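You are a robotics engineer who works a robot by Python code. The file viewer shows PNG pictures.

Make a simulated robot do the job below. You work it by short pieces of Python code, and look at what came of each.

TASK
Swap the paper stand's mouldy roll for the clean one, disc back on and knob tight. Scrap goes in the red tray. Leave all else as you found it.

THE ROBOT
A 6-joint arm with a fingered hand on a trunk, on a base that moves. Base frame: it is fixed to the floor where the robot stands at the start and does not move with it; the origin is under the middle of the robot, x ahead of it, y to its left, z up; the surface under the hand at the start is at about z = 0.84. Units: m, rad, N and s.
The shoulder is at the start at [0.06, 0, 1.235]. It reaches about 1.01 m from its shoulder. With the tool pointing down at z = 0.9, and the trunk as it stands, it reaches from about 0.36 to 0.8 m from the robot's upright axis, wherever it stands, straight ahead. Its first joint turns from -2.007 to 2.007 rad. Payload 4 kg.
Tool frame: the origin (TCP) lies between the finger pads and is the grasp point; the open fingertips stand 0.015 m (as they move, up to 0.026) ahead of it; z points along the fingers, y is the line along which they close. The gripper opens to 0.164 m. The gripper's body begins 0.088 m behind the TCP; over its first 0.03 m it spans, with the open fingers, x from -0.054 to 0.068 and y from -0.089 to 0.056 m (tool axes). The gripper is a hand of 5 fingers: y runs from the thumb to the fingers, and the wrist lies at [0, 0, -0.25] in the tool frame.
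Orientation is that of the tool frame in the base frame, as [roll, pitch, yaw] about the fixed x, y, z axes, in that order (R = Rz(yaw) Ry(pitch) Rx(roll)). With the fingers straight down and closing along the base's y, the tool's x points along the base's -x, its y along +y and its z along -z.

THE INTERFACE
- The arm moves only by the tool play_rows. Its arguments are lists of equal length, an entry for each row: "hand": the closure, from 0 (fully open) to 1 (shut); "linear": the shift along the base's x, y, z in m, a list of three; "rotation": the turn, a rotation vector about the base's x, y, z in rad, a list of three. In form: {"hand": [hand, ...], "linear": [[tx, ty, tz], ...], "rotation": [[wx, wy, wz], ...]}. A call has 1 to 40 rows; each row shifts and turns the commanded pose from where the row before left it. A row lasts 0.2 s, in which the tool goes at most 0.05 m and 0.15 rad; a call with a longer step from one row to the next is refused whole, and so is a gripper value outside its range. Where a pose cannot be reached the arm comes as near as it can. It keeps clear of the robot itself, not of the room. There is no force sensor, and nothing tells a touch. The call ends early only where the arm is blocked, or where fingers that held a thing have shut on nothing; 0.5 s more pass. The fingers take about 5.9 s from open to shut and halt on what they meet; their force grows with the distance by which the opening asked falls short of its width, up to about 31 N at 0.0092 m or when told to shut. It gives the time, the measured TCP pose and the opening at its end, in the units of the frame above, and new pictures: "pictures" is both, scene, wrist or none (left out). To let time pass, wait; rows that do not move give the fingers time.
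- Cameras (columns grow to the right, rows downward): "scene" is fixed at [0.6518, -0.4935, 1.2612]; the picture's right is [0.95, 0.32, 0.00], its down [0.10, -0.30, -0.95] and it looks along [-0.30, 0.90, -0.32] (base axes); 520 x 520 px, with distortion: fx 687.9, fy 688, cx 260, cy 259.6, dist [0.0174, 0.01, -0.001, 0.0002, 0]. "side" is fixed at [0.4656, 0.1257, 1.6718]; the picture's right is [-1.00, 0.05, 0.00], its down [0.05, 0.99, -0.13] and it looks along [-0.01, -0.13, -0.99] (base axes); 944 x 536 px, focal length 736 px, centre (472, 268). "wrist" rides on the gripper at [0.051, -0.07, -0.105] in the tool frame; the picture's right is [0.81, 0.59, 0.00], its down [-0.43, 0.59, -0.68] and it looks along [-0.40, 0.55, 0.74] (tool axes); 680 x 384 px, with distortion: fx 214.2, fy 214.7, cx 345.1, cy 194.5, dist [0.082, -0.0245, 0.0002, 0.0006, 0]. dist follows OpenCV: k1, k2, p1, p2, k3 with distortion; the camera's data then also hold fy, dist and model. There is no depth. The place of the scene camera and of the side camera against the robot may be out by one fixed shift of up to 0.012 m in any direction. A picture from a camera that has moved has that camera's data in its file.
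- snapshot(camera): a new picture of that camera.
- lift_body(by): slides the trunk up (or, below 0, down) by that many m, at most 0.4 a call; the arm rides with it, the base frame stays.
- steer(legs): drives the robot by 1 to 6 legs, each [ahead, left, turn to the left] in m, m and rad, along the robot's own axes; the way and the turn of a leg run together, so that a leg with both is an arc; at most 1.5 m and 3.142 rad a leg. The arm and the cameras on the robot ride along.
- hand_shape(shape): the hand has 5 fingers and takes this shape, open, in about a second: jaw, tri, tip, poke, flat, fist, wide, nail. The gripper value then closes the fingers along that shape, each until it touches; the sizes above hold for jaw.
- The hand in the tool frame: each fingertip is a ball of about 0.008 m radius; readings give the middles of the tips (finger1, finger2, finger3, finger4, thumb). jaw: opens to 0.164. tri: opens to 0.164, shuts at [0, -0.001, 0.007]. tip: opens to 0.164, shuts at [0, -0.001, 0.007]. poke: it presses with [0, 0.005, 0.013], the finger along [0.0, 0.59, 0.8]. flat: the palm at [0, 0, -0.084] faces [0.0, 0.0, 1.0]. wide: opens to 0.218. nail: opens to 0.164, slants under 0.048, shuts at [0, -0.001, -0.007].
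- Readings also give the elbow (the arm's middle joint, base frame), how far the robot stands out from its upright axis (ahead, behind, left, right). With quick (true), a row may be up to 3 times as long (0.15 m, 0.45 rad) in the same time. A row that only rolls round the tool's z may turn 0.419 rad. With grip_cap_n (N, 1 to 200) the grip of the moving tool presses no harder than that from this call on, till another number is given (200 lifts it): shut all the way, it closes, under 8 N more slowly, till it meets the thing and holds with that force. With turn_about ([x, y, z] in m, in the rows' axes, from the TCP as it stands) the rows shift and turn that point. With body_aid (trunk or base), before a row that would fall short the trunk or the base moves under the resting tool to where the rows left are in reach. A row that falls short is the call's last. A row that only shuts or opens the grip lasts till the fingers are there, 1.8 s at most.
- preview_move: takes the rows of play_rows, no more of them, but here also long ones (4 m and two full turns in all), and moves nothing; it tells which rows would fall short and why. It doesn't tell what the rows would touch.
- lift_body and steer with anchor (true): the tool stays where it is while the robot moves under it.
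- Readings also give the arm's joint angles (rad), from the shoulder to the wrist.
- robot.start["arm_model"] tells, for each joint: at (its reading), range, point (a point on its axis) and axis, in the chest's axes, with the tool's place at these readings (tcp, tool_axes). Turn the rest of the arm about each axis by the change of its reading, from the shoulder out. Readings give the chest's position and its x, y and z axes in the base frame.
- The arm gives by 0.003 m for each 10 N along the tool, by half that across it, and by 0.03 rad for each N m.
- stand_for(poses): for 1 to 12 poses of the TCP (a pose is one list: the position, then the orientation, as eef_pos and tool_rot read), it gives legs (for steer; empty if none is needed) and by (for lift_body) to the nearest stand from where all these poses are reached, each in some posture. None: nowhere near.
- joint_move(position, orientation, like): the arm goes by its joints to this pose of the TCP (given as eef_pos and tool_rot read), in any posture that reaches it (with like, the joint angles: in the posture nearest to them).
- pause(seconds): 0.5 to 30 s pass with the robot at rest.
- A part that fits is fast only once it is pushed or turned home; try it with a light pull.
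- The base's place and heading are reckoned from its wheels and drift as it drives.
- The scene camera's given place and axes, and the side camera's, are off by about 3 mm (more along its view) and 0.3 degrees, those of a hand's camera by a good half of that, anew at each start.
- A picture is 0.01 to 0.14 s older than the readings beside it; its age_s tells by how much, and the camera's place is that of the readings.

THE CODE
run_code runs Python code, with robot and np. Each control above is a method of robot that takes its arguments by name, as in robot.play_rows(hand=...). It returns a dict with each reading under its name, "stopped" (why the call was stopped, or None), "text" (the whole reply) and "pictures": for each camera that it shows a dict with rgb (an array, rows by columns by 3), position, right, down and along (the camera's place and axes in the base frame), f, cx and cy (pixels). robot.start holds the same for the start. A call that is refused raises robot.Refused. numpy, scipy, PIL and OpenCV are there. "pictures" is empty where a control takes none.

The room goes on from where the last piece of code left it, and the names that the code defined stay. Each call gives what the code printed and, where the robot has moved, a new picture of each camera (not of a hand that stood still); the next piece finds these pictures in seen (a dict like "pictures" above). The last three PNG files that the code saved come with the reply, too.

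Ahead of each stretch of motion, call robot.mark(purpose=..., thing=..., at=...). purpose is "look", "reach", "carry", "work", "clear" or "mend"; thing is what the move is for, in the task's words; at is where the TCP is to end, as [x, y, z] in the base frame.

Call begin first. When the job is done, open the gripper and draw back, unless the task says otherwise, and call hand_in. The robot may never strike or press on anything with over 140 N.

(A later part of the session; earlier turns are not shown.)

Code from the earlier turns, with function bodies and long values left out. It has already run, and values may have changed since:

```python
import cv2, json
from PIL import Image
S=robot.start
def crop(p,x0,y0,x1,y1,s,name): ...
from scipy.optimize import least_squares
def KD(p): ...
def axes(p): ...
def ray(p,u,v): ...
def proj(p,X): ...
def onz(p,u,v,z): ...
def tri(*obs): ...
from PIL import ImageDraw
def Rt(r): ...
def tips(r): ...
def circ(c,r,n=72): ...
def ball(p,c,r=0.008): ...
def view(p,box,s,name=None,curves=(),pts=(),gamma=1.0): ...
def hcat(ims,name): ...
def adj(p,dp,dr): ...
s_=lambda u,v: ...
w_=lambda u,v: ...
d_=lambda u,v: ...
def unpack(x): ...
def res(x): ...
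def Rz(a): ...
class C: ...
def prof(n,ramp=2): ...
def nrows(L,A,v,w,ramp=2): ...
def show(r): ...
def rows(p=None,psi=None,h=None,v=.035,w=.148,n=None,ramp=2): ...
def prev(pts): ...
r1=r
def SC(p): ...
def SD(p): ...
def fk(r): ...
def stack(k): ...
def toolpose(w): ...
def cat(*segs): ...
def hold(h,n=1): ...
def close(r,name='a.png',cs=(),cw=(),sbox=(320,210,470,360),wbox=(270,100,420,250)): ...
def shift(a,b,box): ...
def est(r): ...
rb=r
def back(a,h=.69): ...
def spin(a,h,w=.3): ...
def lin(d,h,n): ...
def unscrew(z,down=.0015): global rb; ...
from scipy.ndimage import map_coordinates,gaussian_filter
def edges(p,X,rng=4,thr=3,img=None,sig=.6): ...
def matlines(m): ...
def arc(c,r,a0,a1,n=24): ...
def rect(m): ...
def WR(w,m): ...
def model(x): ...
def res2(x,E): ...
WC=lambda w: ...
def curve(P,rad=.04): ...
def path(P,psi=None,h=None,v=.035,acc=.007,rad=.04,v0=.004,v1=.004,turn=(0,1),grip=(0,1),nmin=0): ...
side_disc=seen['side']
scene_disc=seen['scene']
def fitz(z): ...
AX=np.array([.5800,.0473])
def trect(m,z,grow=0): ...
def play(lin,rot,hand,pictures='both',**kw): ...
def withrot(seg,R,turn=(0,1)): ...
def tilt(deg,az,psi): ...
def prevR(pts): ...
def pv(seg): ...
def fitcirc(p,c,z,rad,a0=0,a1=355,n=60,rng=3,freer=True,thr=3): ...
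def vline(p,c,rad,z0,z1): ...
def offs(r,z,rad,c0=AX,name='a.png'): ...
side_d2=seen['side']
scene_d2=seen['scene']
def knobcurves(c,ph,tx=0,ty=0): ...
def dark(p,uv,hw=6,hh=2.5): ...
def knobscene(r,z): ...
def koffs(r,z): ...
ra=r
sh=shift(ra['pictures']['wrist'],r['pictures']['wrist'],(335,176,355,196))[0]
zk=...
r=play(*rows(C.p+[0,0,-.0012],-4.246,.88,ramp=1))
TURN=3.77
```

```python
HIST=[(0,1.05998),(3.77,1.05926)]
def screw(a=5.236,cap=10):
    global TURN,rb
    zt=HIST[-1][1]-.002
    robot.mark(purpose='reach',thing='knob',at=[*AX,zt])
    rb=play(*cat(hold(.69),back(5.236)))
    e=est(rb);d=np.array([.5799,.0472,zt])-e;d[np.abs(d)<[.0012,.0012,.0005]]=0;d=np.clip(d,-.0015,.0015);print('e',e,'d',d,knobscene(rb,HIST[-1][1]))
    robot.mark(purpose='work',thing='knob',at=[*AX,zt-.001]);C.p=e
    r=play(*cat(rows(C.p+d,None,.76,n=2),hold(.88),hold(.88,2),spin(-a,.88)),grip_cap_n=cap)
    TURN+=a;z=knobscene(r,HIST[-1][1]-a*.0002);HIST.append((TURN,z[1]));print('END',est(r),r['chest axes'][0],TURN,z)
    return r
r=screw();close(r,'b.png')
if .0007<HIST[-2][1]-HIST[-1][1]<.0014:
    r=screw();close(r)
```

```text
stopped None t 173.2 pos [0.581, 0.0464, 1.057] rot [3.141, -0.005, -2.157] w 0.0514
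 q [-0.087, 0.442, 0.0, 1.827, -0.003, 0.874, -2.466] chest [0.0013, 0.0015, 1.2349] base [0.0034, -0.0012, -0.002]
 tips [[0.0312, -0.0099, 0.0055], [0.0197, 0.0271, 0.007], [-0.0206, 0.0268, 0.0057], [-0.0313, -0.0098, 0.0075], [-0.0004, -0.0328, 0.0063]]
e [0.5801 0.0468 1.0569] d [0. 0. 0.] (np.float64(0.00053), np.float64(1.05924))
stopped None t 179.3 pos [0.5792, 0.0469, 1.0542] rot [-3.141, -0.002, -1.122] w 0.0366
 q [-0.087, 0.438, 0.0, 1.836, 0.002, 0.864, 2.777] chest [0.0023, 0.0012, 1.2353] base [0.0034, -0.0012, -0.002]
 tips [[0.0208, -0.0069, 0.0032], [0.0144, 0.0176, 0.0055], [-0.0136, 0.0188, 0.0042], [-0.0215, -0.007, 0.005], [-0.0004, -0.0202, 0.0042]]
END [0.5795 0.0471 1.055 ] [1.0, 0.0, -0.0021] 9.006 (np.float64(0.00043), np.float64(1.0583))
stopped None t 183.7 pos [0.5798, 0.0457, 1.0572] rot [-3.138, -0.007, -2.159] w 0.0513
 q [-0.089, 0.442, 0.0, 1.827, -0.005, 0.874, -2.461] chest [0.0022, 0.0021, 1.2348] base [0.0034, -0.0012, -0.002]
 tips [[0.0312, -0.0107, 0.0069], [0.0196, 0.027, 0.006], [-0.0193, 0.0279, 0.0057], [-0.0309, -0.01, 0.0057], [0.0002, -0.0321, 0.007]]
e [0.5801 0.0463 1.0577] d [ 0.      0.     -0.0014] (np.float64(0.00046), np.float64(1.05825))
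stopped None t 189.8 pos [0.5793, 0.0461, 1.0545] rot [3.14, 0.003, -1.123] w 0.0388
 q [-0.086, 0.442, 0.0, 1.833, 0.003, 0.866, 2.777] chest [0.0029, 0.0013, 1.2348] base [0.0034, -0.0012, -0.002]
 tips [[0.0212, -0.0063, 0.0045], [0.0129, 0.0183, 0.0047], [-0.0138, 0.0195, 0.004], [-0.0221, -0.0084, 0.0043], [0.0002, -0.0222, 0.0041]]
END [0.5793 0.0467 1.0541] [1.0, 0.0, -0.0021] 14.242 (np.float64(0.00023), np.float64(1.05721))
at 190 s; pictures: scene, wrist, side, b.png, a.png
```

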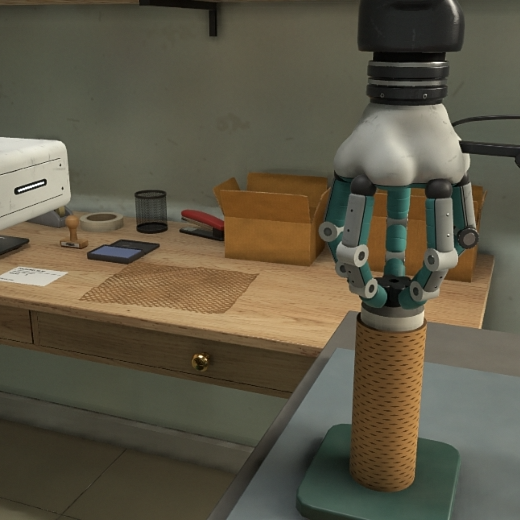

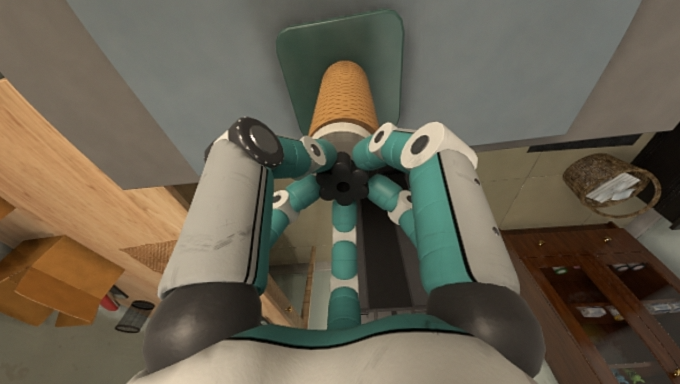

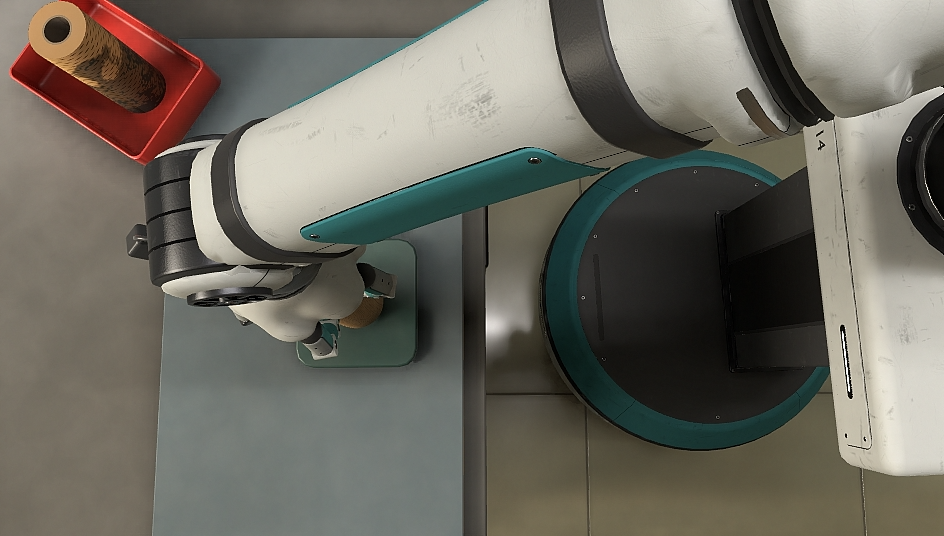

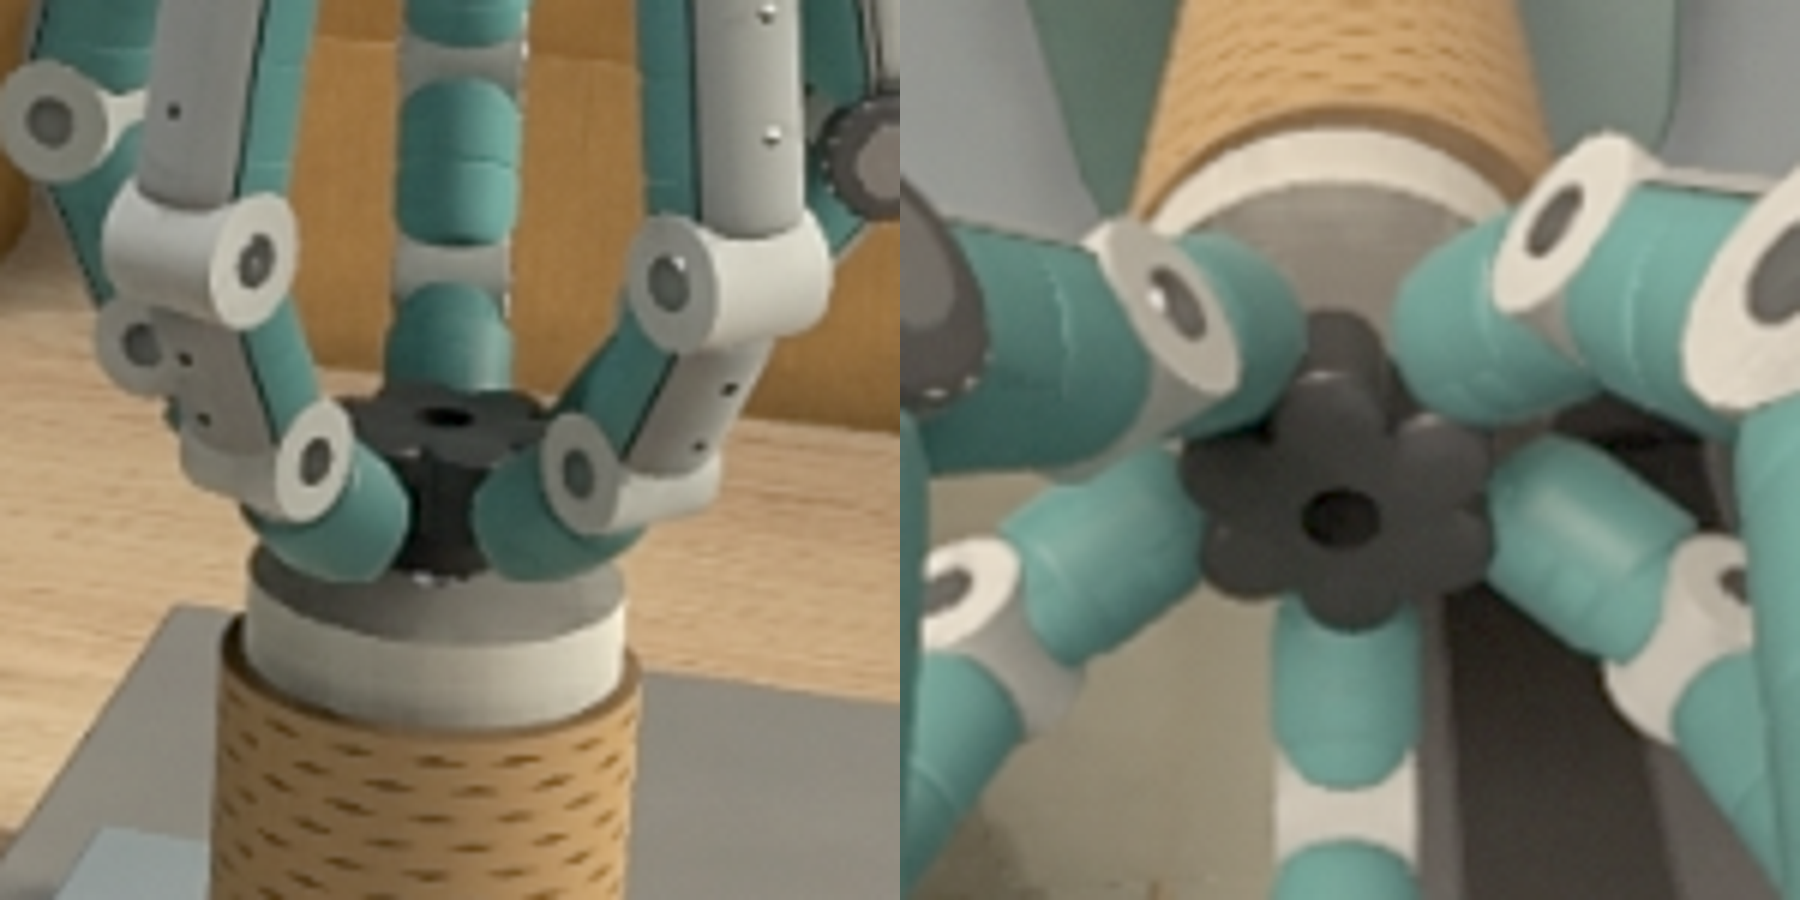

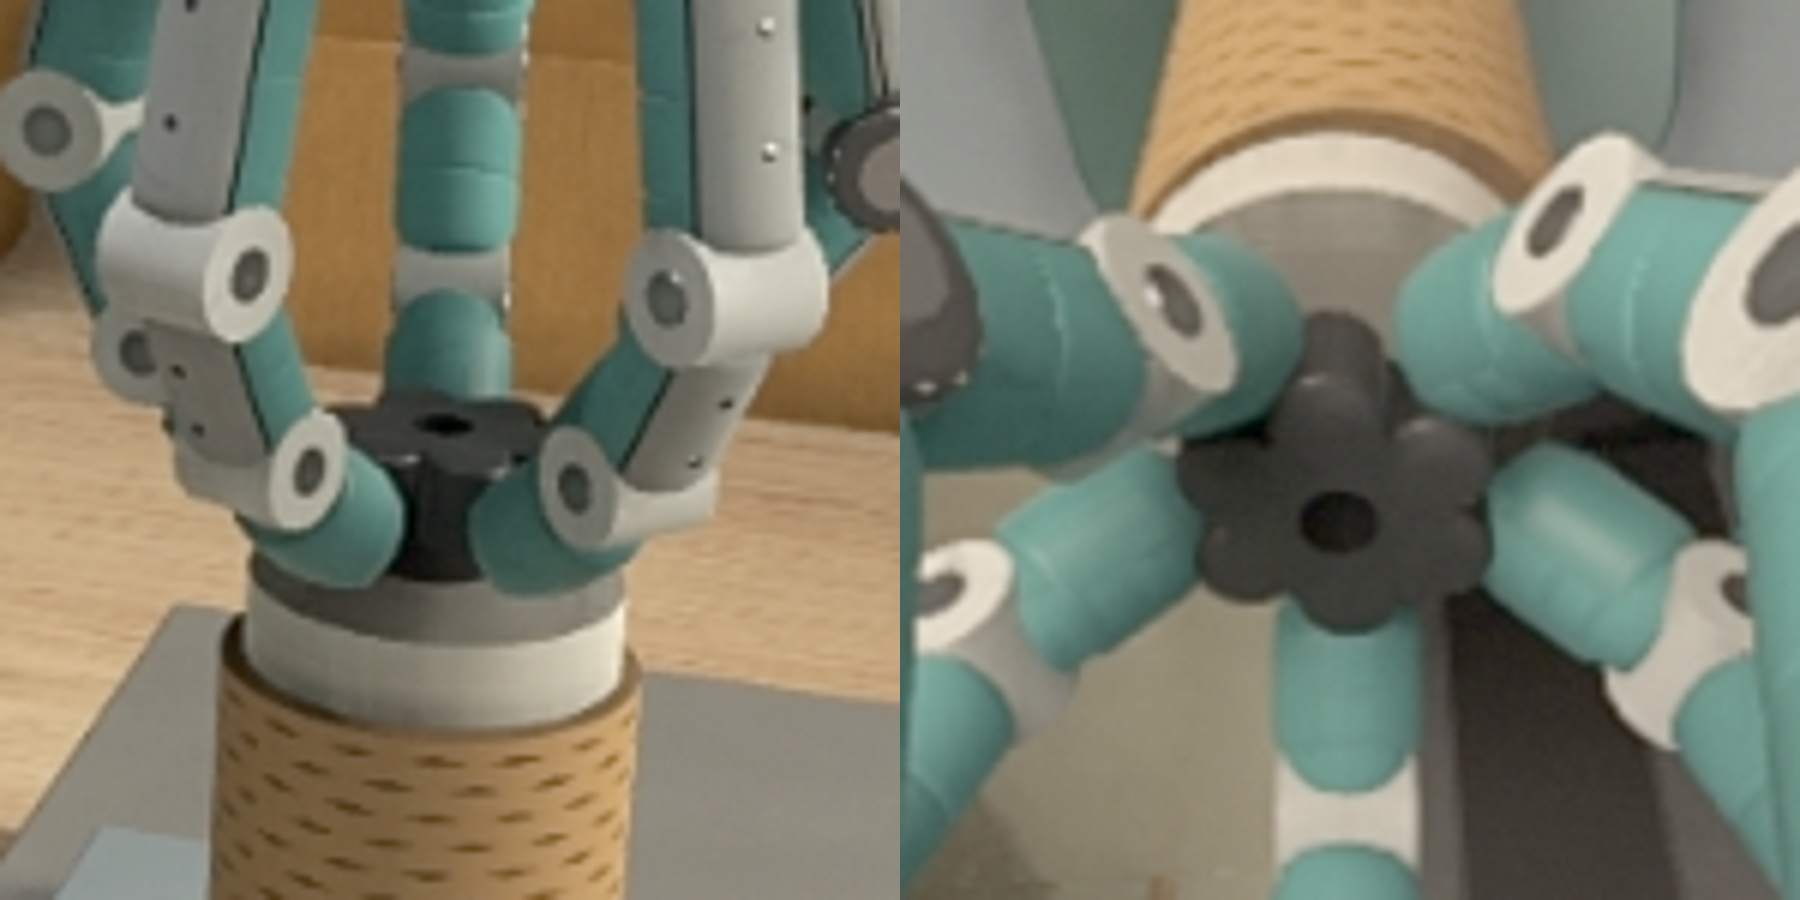

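```python
r=screw();close(r)
H=np.array(HIST);pf=np.polyfit(H[:,0],H[:,1],1);print(H,pf[0]*2*np.pi,(1.05515-pf[1])/pf[0], np.mean(H[:,0]+(H[:,1]-1.05515)/(.00125/2/np.pi)))
```

```text
stopped None t 194.3 pos [0.5803, 0.046, 1.054] rot [3.141, -0.005, -2.157] w 0.0513
 q [-0.087, 0.445, 0.0, 1.827, -0.003, 0.873, -2.466] chest [0.0013, 0.0012, 1.2349] base [0.0034, -0.0012, -0.002]
 tips [[0.0312, -0.0097, 0.007], [0.0198, 0.0274, 0.0071], [-0.0202, 0.027, 0.0054], [-0.0309, -0.0106, 0.0067], [0.0004, -0.0333, 0.0058]]
e [0.5801 0.0468 1.0549] d [0. 0. 0.] (np.float64(0.0004), np.float64(1.05715))
stopped None t 200.4 pos [0.5794, 0.0468, 1.0535] rot [-3.141, -0.003, -1.119] w 0.0373
 q [-0.087, 0.44, 0.0, 1.838, -0.002, 0.859, 2.777] chest [0.0032, 0.0005, 1.2348] base [0.0034, -0.0012, -0.002]
 tips [[0.0207, -0.0076, 0.0041], [0.0133, 0.0174, 0.0049], [-0.014, 0.0186, 0.0046], [-0.0214, -0.0079, 0.0048], [0.0008, -0.0211, 0.0043]]
END [0.5796 0.0474 1.0541] [1.0, 0.0, -0.0021] 19.478 (np.float64(0.00029), np.float64(1.05606))
[[ 0.      1.06  ]
 [ 3.77    1.0593]
 [ 9.006   1.0583]
 [14.242   1.0572]
 [19.478   1.0561]] -0.0012587994136404026 24.333330092652666 24.43916331617978
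at 200 s; pictures: scene, wrist, side, a.png
```

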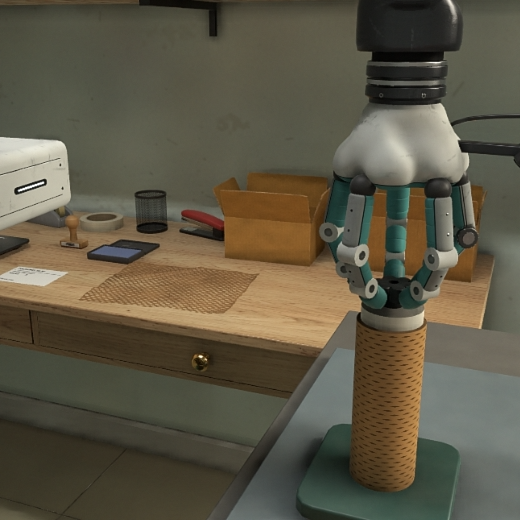

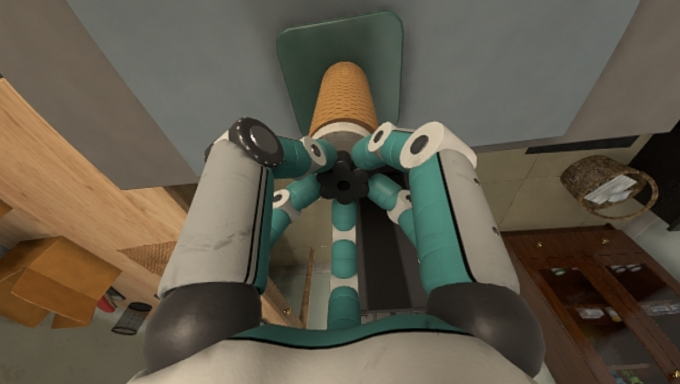

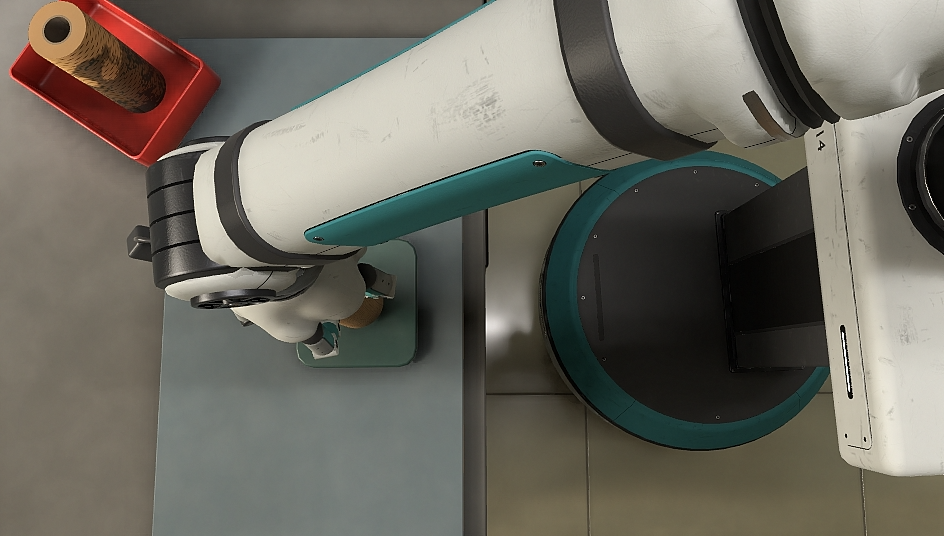

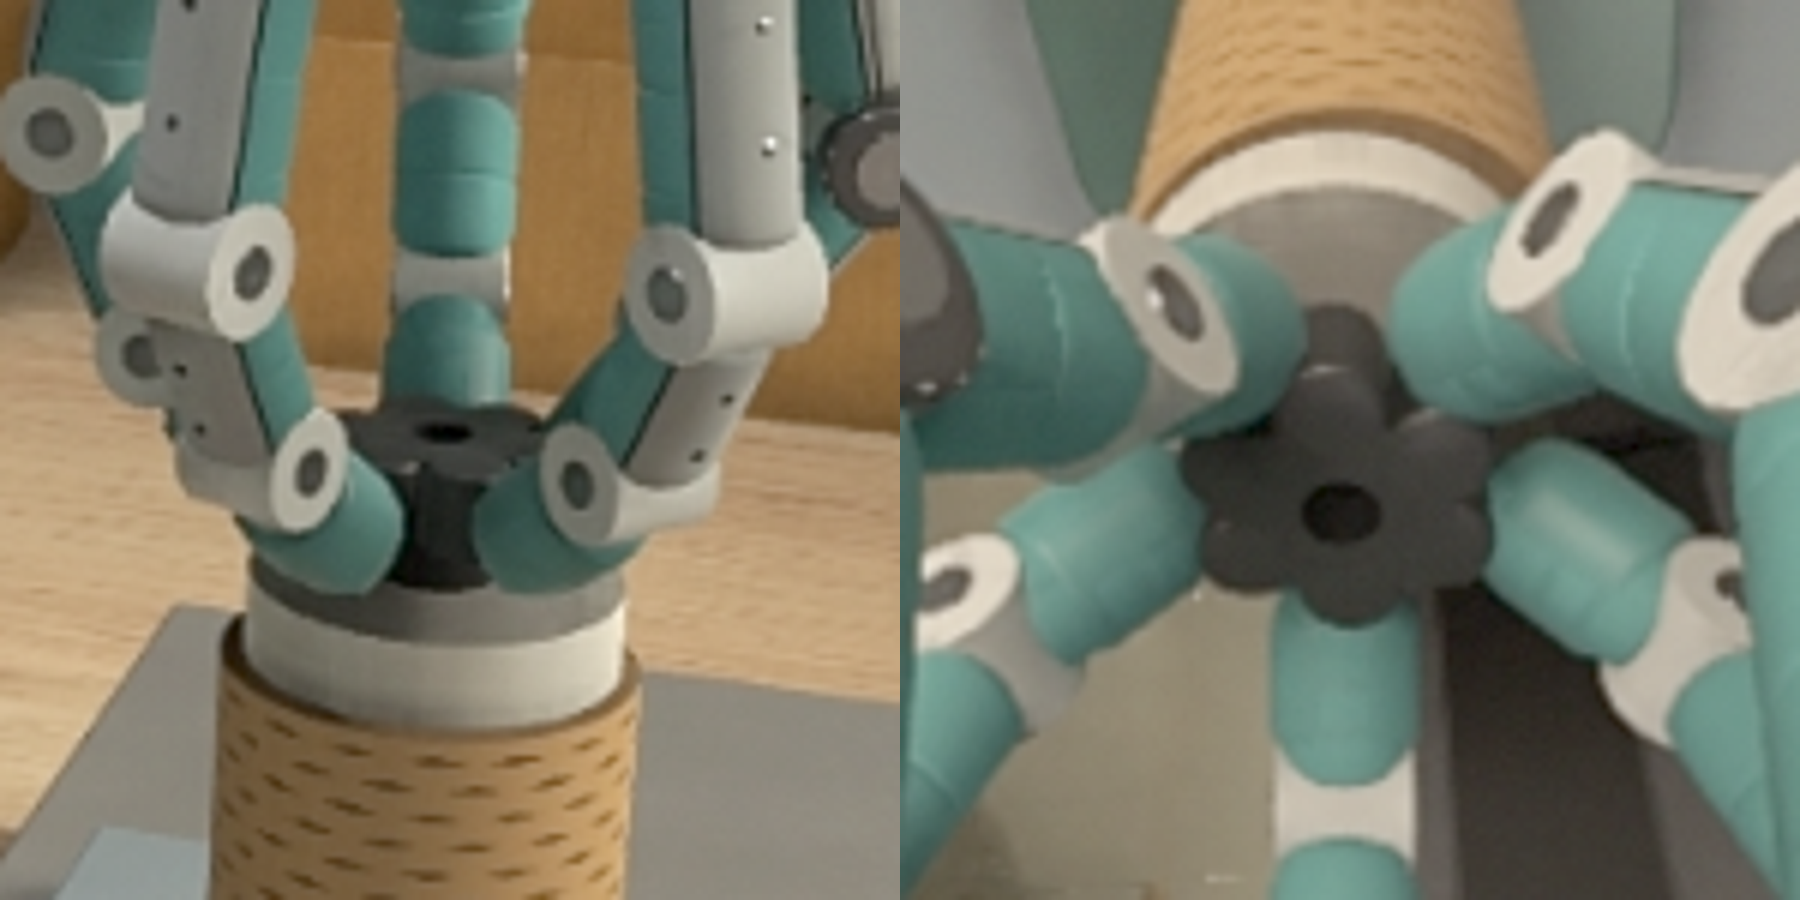

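```python
def standpose(ps,pd):
    def L(y): return [l[7:-7] for l in rect([y[0],y[1],.065,.065,y[2],.8725])]
    y=np.array([*AX,-.048])
    sel=[(SC(ps),0),(SC(ps),3),(SD(pd),0),(SD(pd),1),(SD(pd),3)]
    z=np.r_[y,0,0]
    for rng in(5,3,2):
        def cur(z): return [(p,L(z[:3]+(np.r_[z[3:5],0] if j<2 else 0))[k]) for j,(p,k) in enumerate(sel)]
        E=[]
        for p,X in cur(z):
            I=np.asarray(p['rgb']).astype(float);g=(I[...,1]-I[...,0])/(I.sum(2)+30)*600
            E.append(edges(p,X,rng,3,img=np.repeat(g[...,None],3,2)))
        f=lambda z:np.r_[np.concatenate([((proj(p,X[i])-q)*n).sum(1) for (p,X),(i,q,n) in zip(cur(z),E) if len(i)]),z[3:5]/.003]
        z=least_squares(f,z,loss='cauchy',f_scale=.5,x_scale=.001).x
    return np.round(z[:2],4),round(np.degrees(z[2]),1)
def topview(r,zt=None,size=.026,n=300):
    w=WC(r['pictures']['wrist']);z=zt or 1.0553
    ho=fitcirc(w,AX,z,.004,n=30,rng=4,thr=1)[0];az=np.arctan2(*(-w['along'][:2])[::-1])
    g=np.linspace(-size,size,n);U,Vv=np.meshgrid(g,g);e1=np.array([np.sin(az),-np.cos(az),0]);e2=-np.array([np.cos(az),np.sin(az),0])
    X=np.array([*ho[:2],z])+U.reshape(-1,1)*e1+Vv.reshape(-1,1)*e2;uv=(proj(w,X)-.5).astype(np.float32).reshape(n,n,2)
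    a=cv2.remap(np.asarray(w['rgb']).astype(np.uint8),uv[...,0],uv[...,1],cv2.INTER_CUBIC)
    im=Image.fromarray((255*(a/255.)**.5).astype(np.uint8));d=ImageDraw.Draw(im)
    for k in range(6):
        t=np.radians(-6+60*k);c=np.array([np.sin(t),-np.cos(t)])*.012/size*n/2+n/2;q=.0055/size*n/2
        d.arc([c[0]-q,c[1]-q,c[0]+q,c[1]+q],np.degrees(t)-170,np.degrees(t)-10,fill=(255,0,255))
    return im
print('stand at start',standpose(scene_disc,side_disc),'before knob',standpose(scene_d2,side_d2),'now',standpose(seen['scene'],seen['side']))
r4=r
r=screw(3.98,24);fin=[r];close(r)
sd_=robot.snapshot(camera='side')['pictures']['side'];print(standpose(r['pictures']['scene'],sd_))
hcat([topview(x,n=500) for x in(r4,rb,r)],'b.png')
```

```text
stand at start (array([0.5801, 0.0516]), np.float64(-2.5)) before knob (array([0.5801, 0.0516]), np.float64(-2.5)) now (array([0.5803, 0.0512]), np.float64(-2.3))
stopped None t 204.9 pos [0.5791, 0.0465, 1.0551] rot [-3.142, -0.004, -2.162] w 0.0502
 q [-0.089, 0.442, 0.0, 1.831, -0.005, 0.871, -2.457] chest [0.0018, 0.002, 1.2356] base [0.0034, -0.0012, -0.002]
 tips [[0.0311, -0.0094, 0.0055], [0.0184, 0.0264, 0.0072], [-0.0201, 0.0265, 0.0075], [-0.0311, -0.0102, 0.0069], [-0.0004, -0.0341, 0.0073]]
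e [0.579  0.0469 1.0549] d [ 0.      0.     -0.0009] (np.float64(0.00036), np.float64(1.056))
stopped None t 209.7 pos [0.5803, 0.0467, 1.053] rot [3.138, 0.002, 0.14] w 0.0411
 q [-0.089, 0.443, 0.0, 1.831, -0.003, 0.866, 1.524] chest [0.0013, 0.0014, 1.2353] base [0.0034, -0.0012, -0.002]
 tips [[0.0208, -0.0069, 0.0034], [0.0144, 0.0168, 0.0023], [-0.0132, 0.0184, 0.0029], [-0.0202, -0.008, 0.0029], [0.0003, -0.0206, 0.0023]]
END [0.5802 0.0463 1.0538] [1.0, 0.0, -0.002] 23.458000000000002 (np.float64(0.0003), np.float64(1.05536))
(array([0.5802, 0.0512]), np.float64(-2.4))
at 210 s; pictures: scene, wrist, side, a.png, b.png
```

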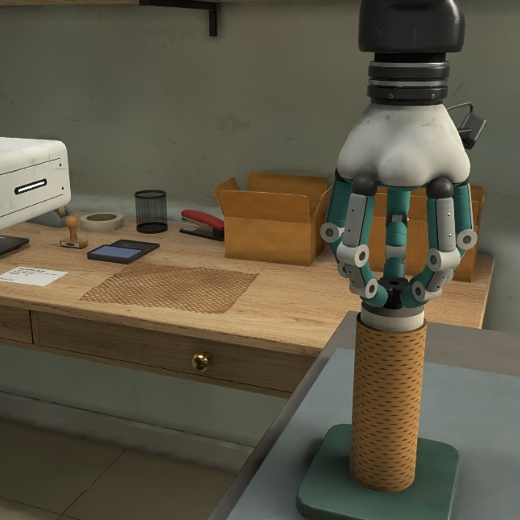

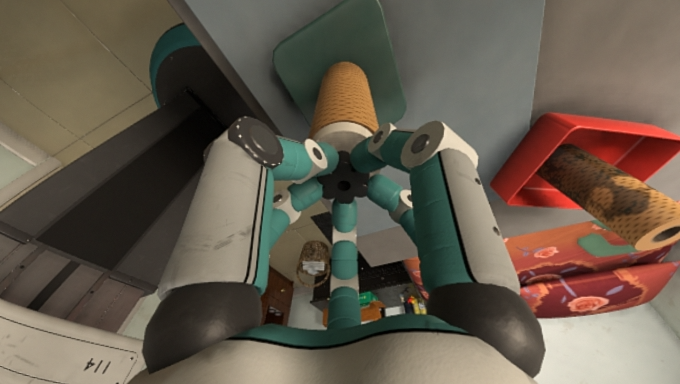

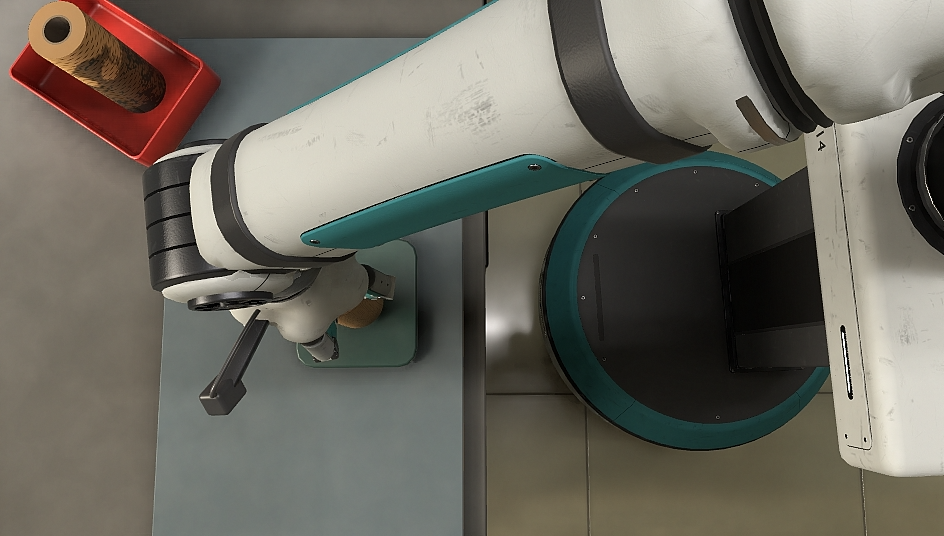

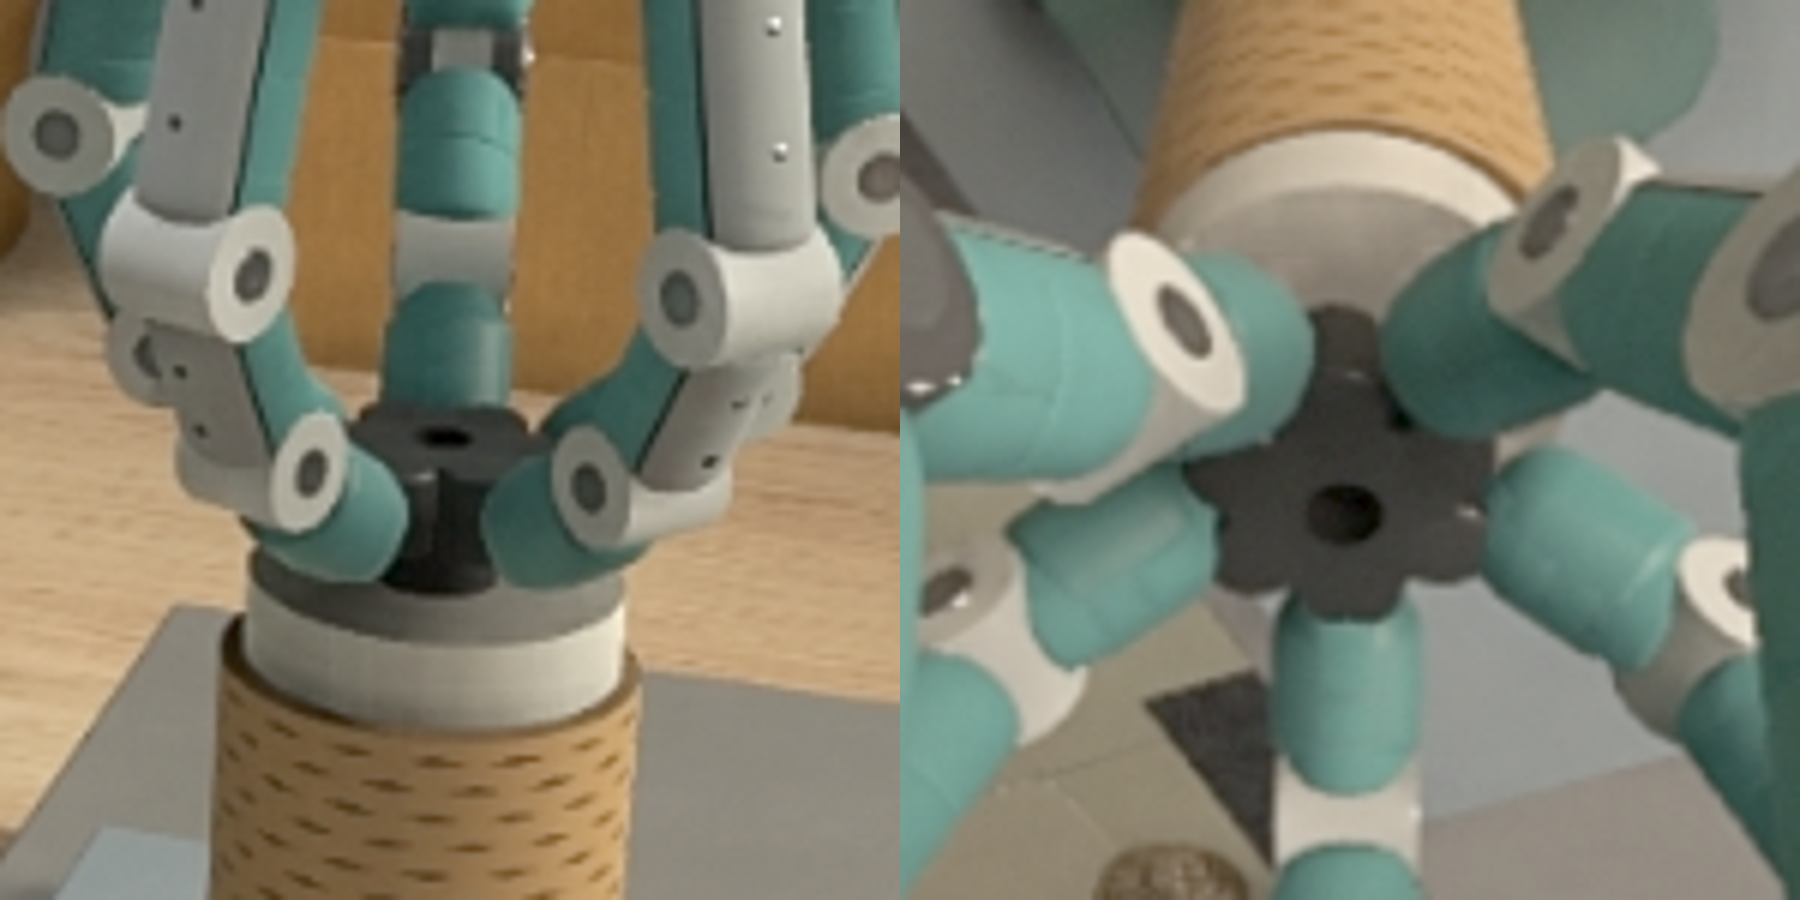

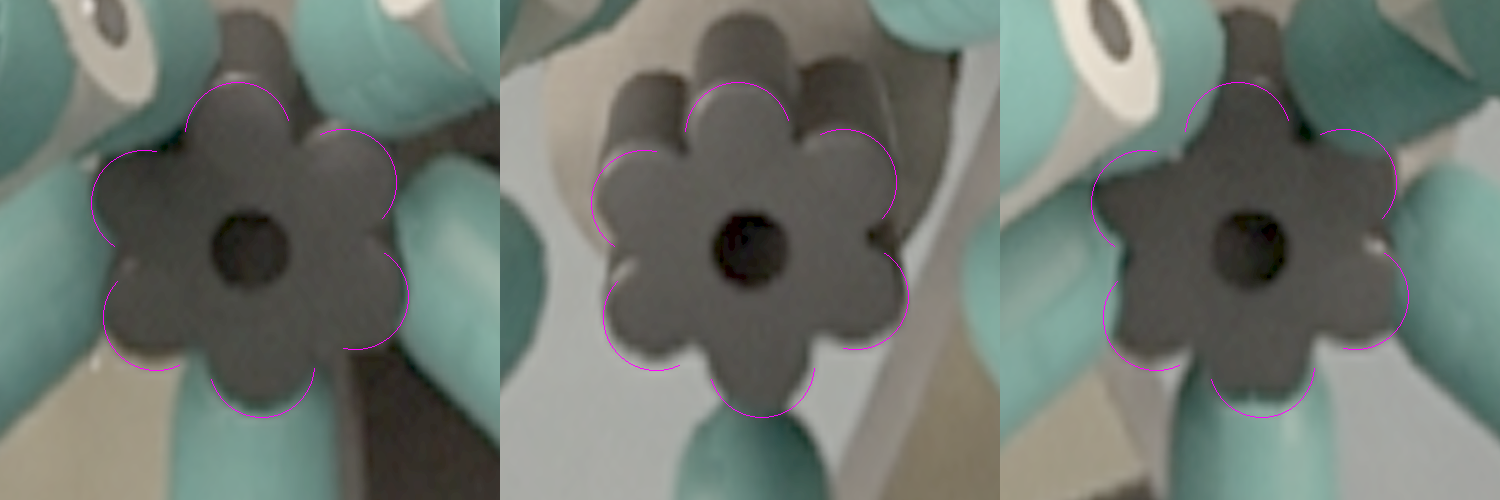

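```python
def tighten(a):
    global TURN
    r=play(*spin(-a,C.h,w=.1));TURN+=a;fin.append(r)
    sp=standpose(r['pictures']['scene'],robot.snapshot(camera='side')['pictures']['side'])
    lag=(r['tool_rot'][2]-np.pi-C.psi+np.pi)%(2*np.pi)-np.pi
    print('TURN',round(TURN,2),'psi',round(C.psi,3),'lag',round(lag,3),'stand',sp);return r,sp[1]
for a in(.35,.3,.3):
    r,ang=tighten(a)
    if ang<-4 or r['stopped']:break
close(r);hcat([topview(x,n=440) for x in fin[-4:]],'b.png')
```

```text
stopped None t 211.0 pos [0.5804, 0.0465, 1.0529] rot [3.136, 0.002, -0.212] w 0.041
 q [-0.089, 0.445, 0.0, 1.829, -0.005, 0.867, 1.873] chest [0.0013, 0.0014, 1.2353] base [0.0034, -0.0012, -0.002]
 tips [[0.0208, -0.0069, 0.0034], [0.0135, 0.0173, 0.0036], [-0.0132, 0.0184, 0.0029], [-0.0202, -0.008, 0.0029], [0.0003, -0.0206, 0.0023]]
TURN 23.81 psi -3.34 lag -0.014 stand (array([0.5802, 0.0511]), np.float64(-2.5))
stopped None t 212.0 pos [0.5803, 0.0464, 1.0529] rot [3.138, -0.003, -0.511] w 0.0403
 q [-0.089, 0.443, 0.0, 1.833, -0.005, 0.864, 2.173] chest [0.0015, 0.001, 1.2353] base [0.0034, -0.0012, -0.002]
 tips [[0.0208, -0.0069, 0.0034], [0.0135, 0.0173, 0.0036], [-0.0132, 0.0184, 0.0029], [-0.0202, -0.008, 0.0029], [-0.0003, -0.0204, 0.0028]]
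TURN 24.11 psi -3.64 lag -0.013 stand (array([0.5802, 0.0511]), np.float64(-2.3))
stopped None t 213.1 pos [0.5801, 0.0464, 1.0529] rot [3.135, -0.004, -0.809] w 0.0403
 q [-0.091, 0.443, 0.0, 1.833, -0.005, 0.866, 2.473] chest [0.0015, 0.0009, 1.2353] base [0.0034, -0.0012, -0.002]
 tips [[0.0208, -0.0069, 0.0034], [0.0135, 0.0173, 0.0036], [-0.0132, 0.0184, 0.0029], [-0.0194, -0.0063, 0.0039], [-0.0003, -0.0204, 0.0028]]
TURN 24.41 psi -3.94 lag -0.011 stand (array([0.5802, 0.0511]), np.float64(-2.4))
at 213 s; pictures: scene, wrist, side, a.png, b.png
```

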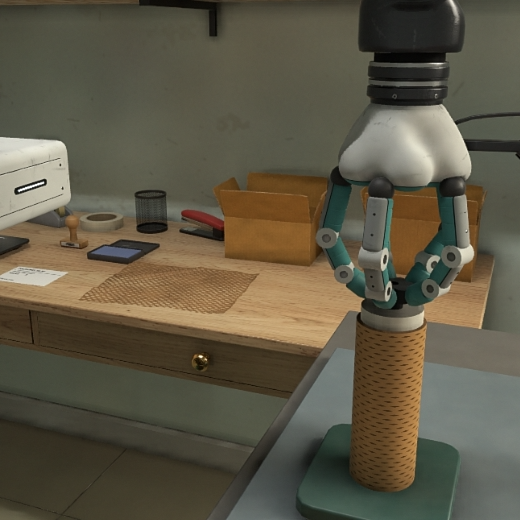

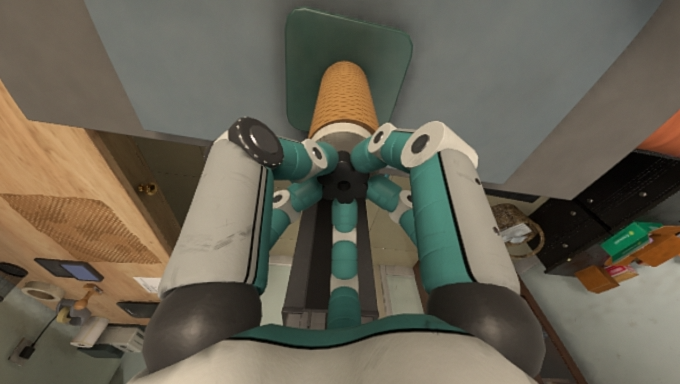

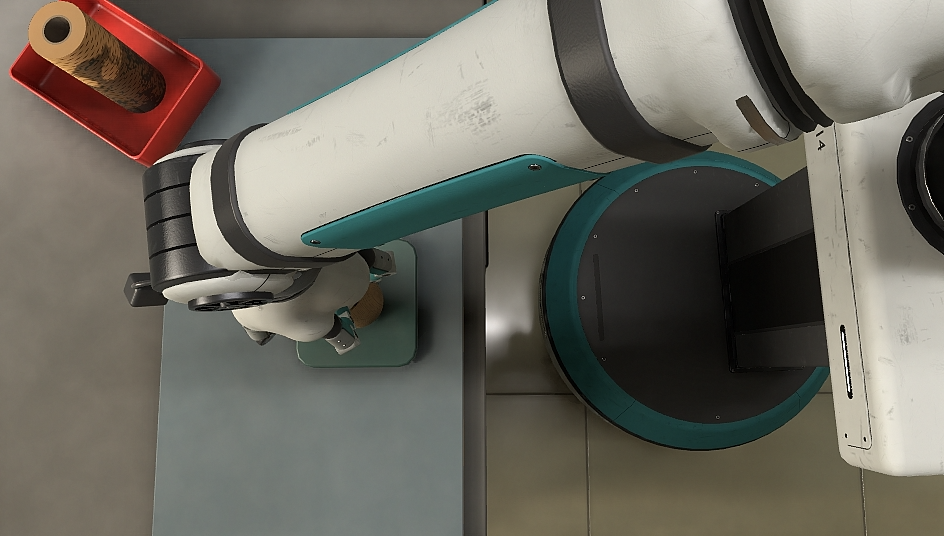

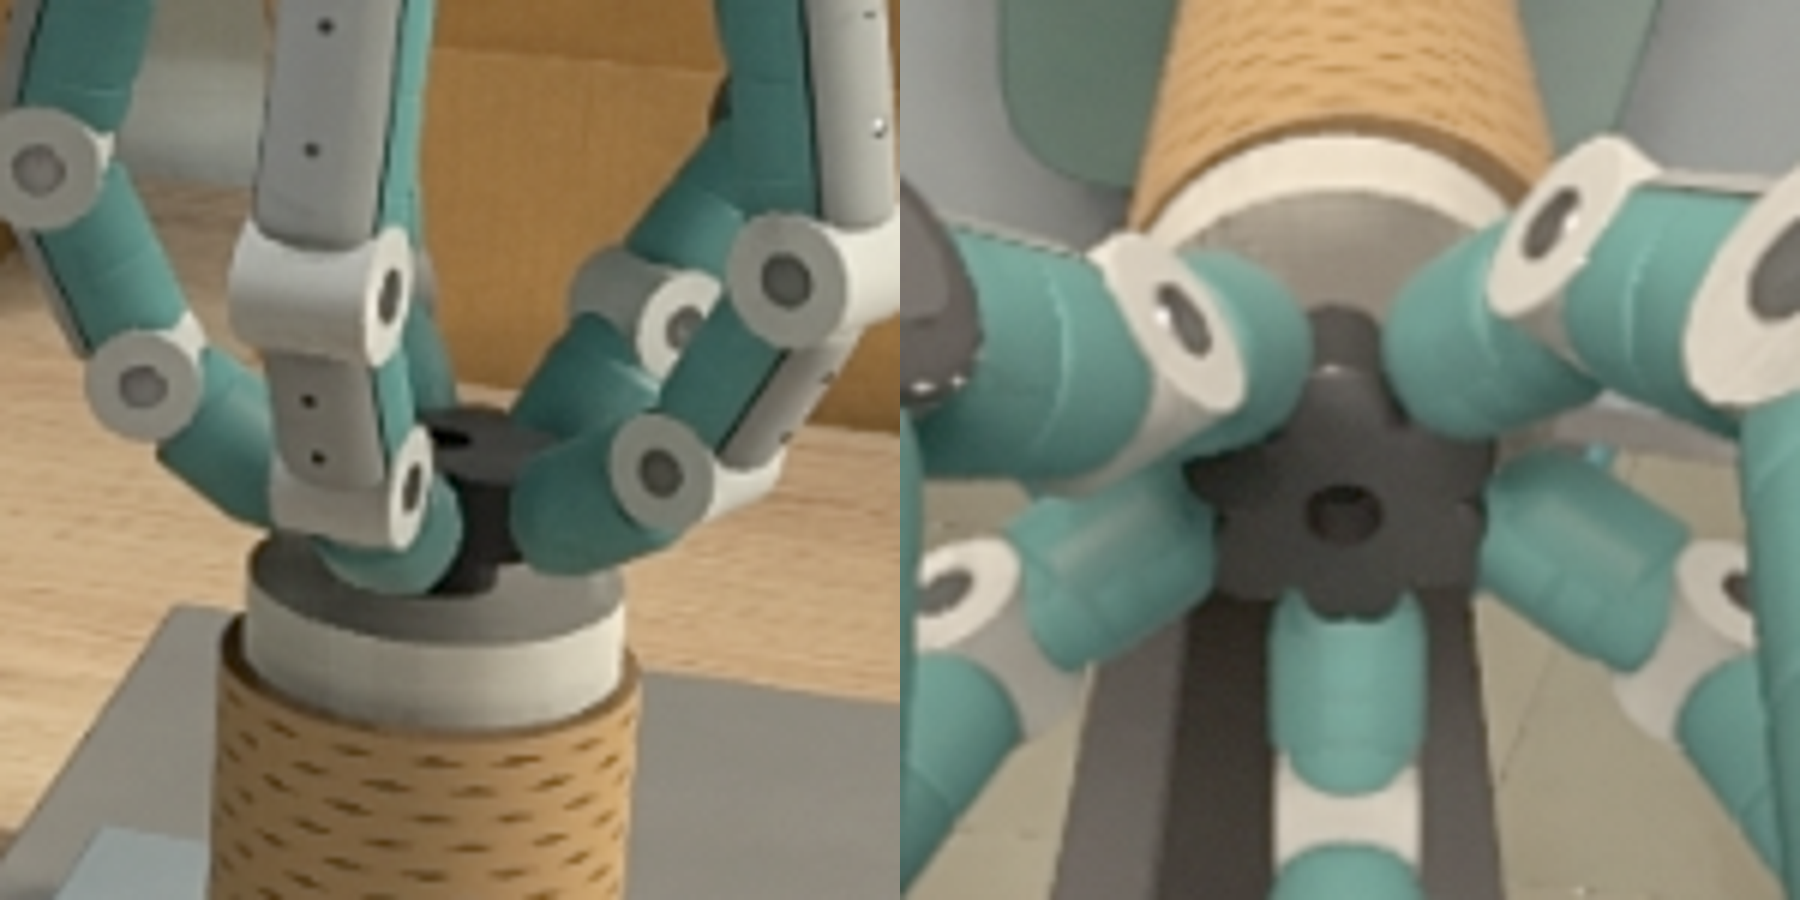

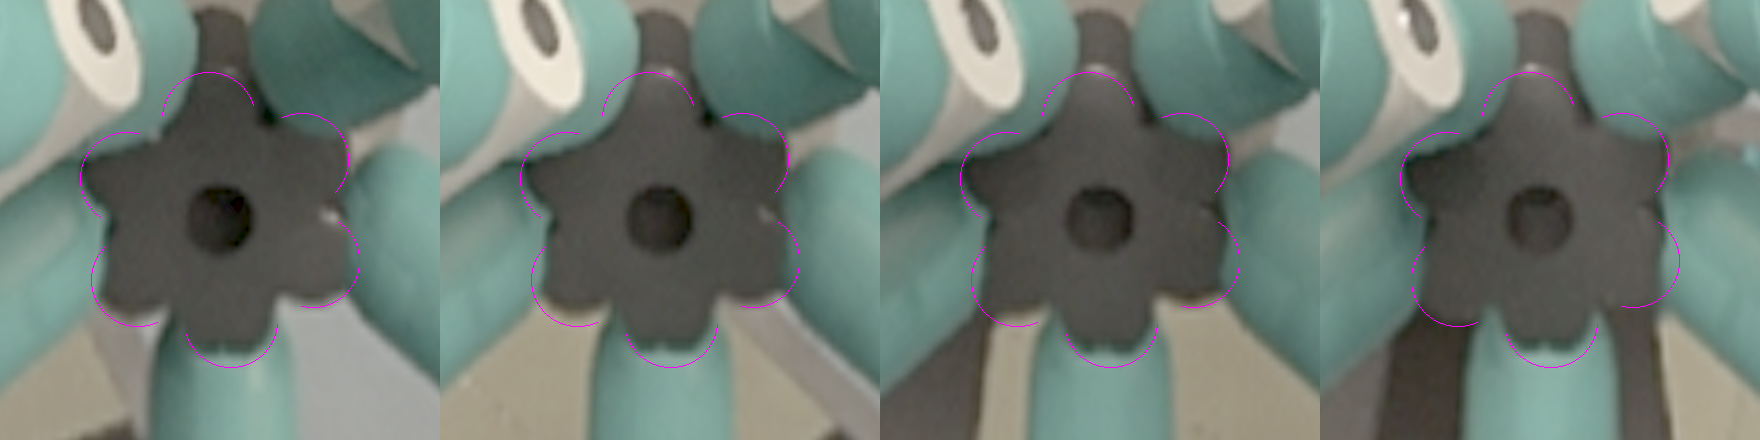

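```python
for a in(.27,.21):
    r,ang=tighten(a);print(knobscene(r,1.0551))
    if ang<-4 or r['stopped']:break
close(r);hcat([topview(x,n=440) for x in fin[-4:]],'b.png')
```

```text
stopped None t 214.4 pos [0.5801, 0.0464, 1.0528] rot [3.135, -0.003, -1.083] w 0.0404
 q [-0.089, 0.447, 0.0, 1.829, -0.003, 0.869, 2.744] chest [0.0029, 0.0007, 1.2352] base [0.0034, -0.0012, -0.002]
 tips [[0.0208, -0.0069, 0.0034], [0.0135, 0.0173, 0.0036], [-0.0132, 0.0184, 0.0029], [-0.0194, -0.0063, 0.0039], [0.0002, -0.0193, 0.0019]]
TURN 24.68 psi -4.21 lag -0.015 stand (array([0.5802, 0.0511]), np.float64(-2.4))
(np.float64(0.00019), np.float64(1.05519))
stopped None t 215.7 pos [0.5799, 0.0464, 1.0529] rot [-3.141, -0.004, -1.289] w 0.04
 q [-0.091, 0.442, 0.0, 1.836, -0.005, 0.86, 2.955] chest [0.0033, 0.0008, 1.2352] base [0.0034, -0.0012, -0.002]
 tips [[0.0208, -0.0069, 0.0034], [0.0135, 0.0173, 0.0036], [-0.0132, 0.0184, 0.0029], [-0.0194, -0.0063, 0.0039], [-0.0005, -0.0199, 0.0032]]
TURN 24.89 psi -4.42 lag -0.011 stand (array([0.5802, 0.0511]), np.float64(-2.4))
(np.float64(6e-05), np.float64(1.05502))
at 216 s; pictures: scene, wrist, side, a.png, b.png
```

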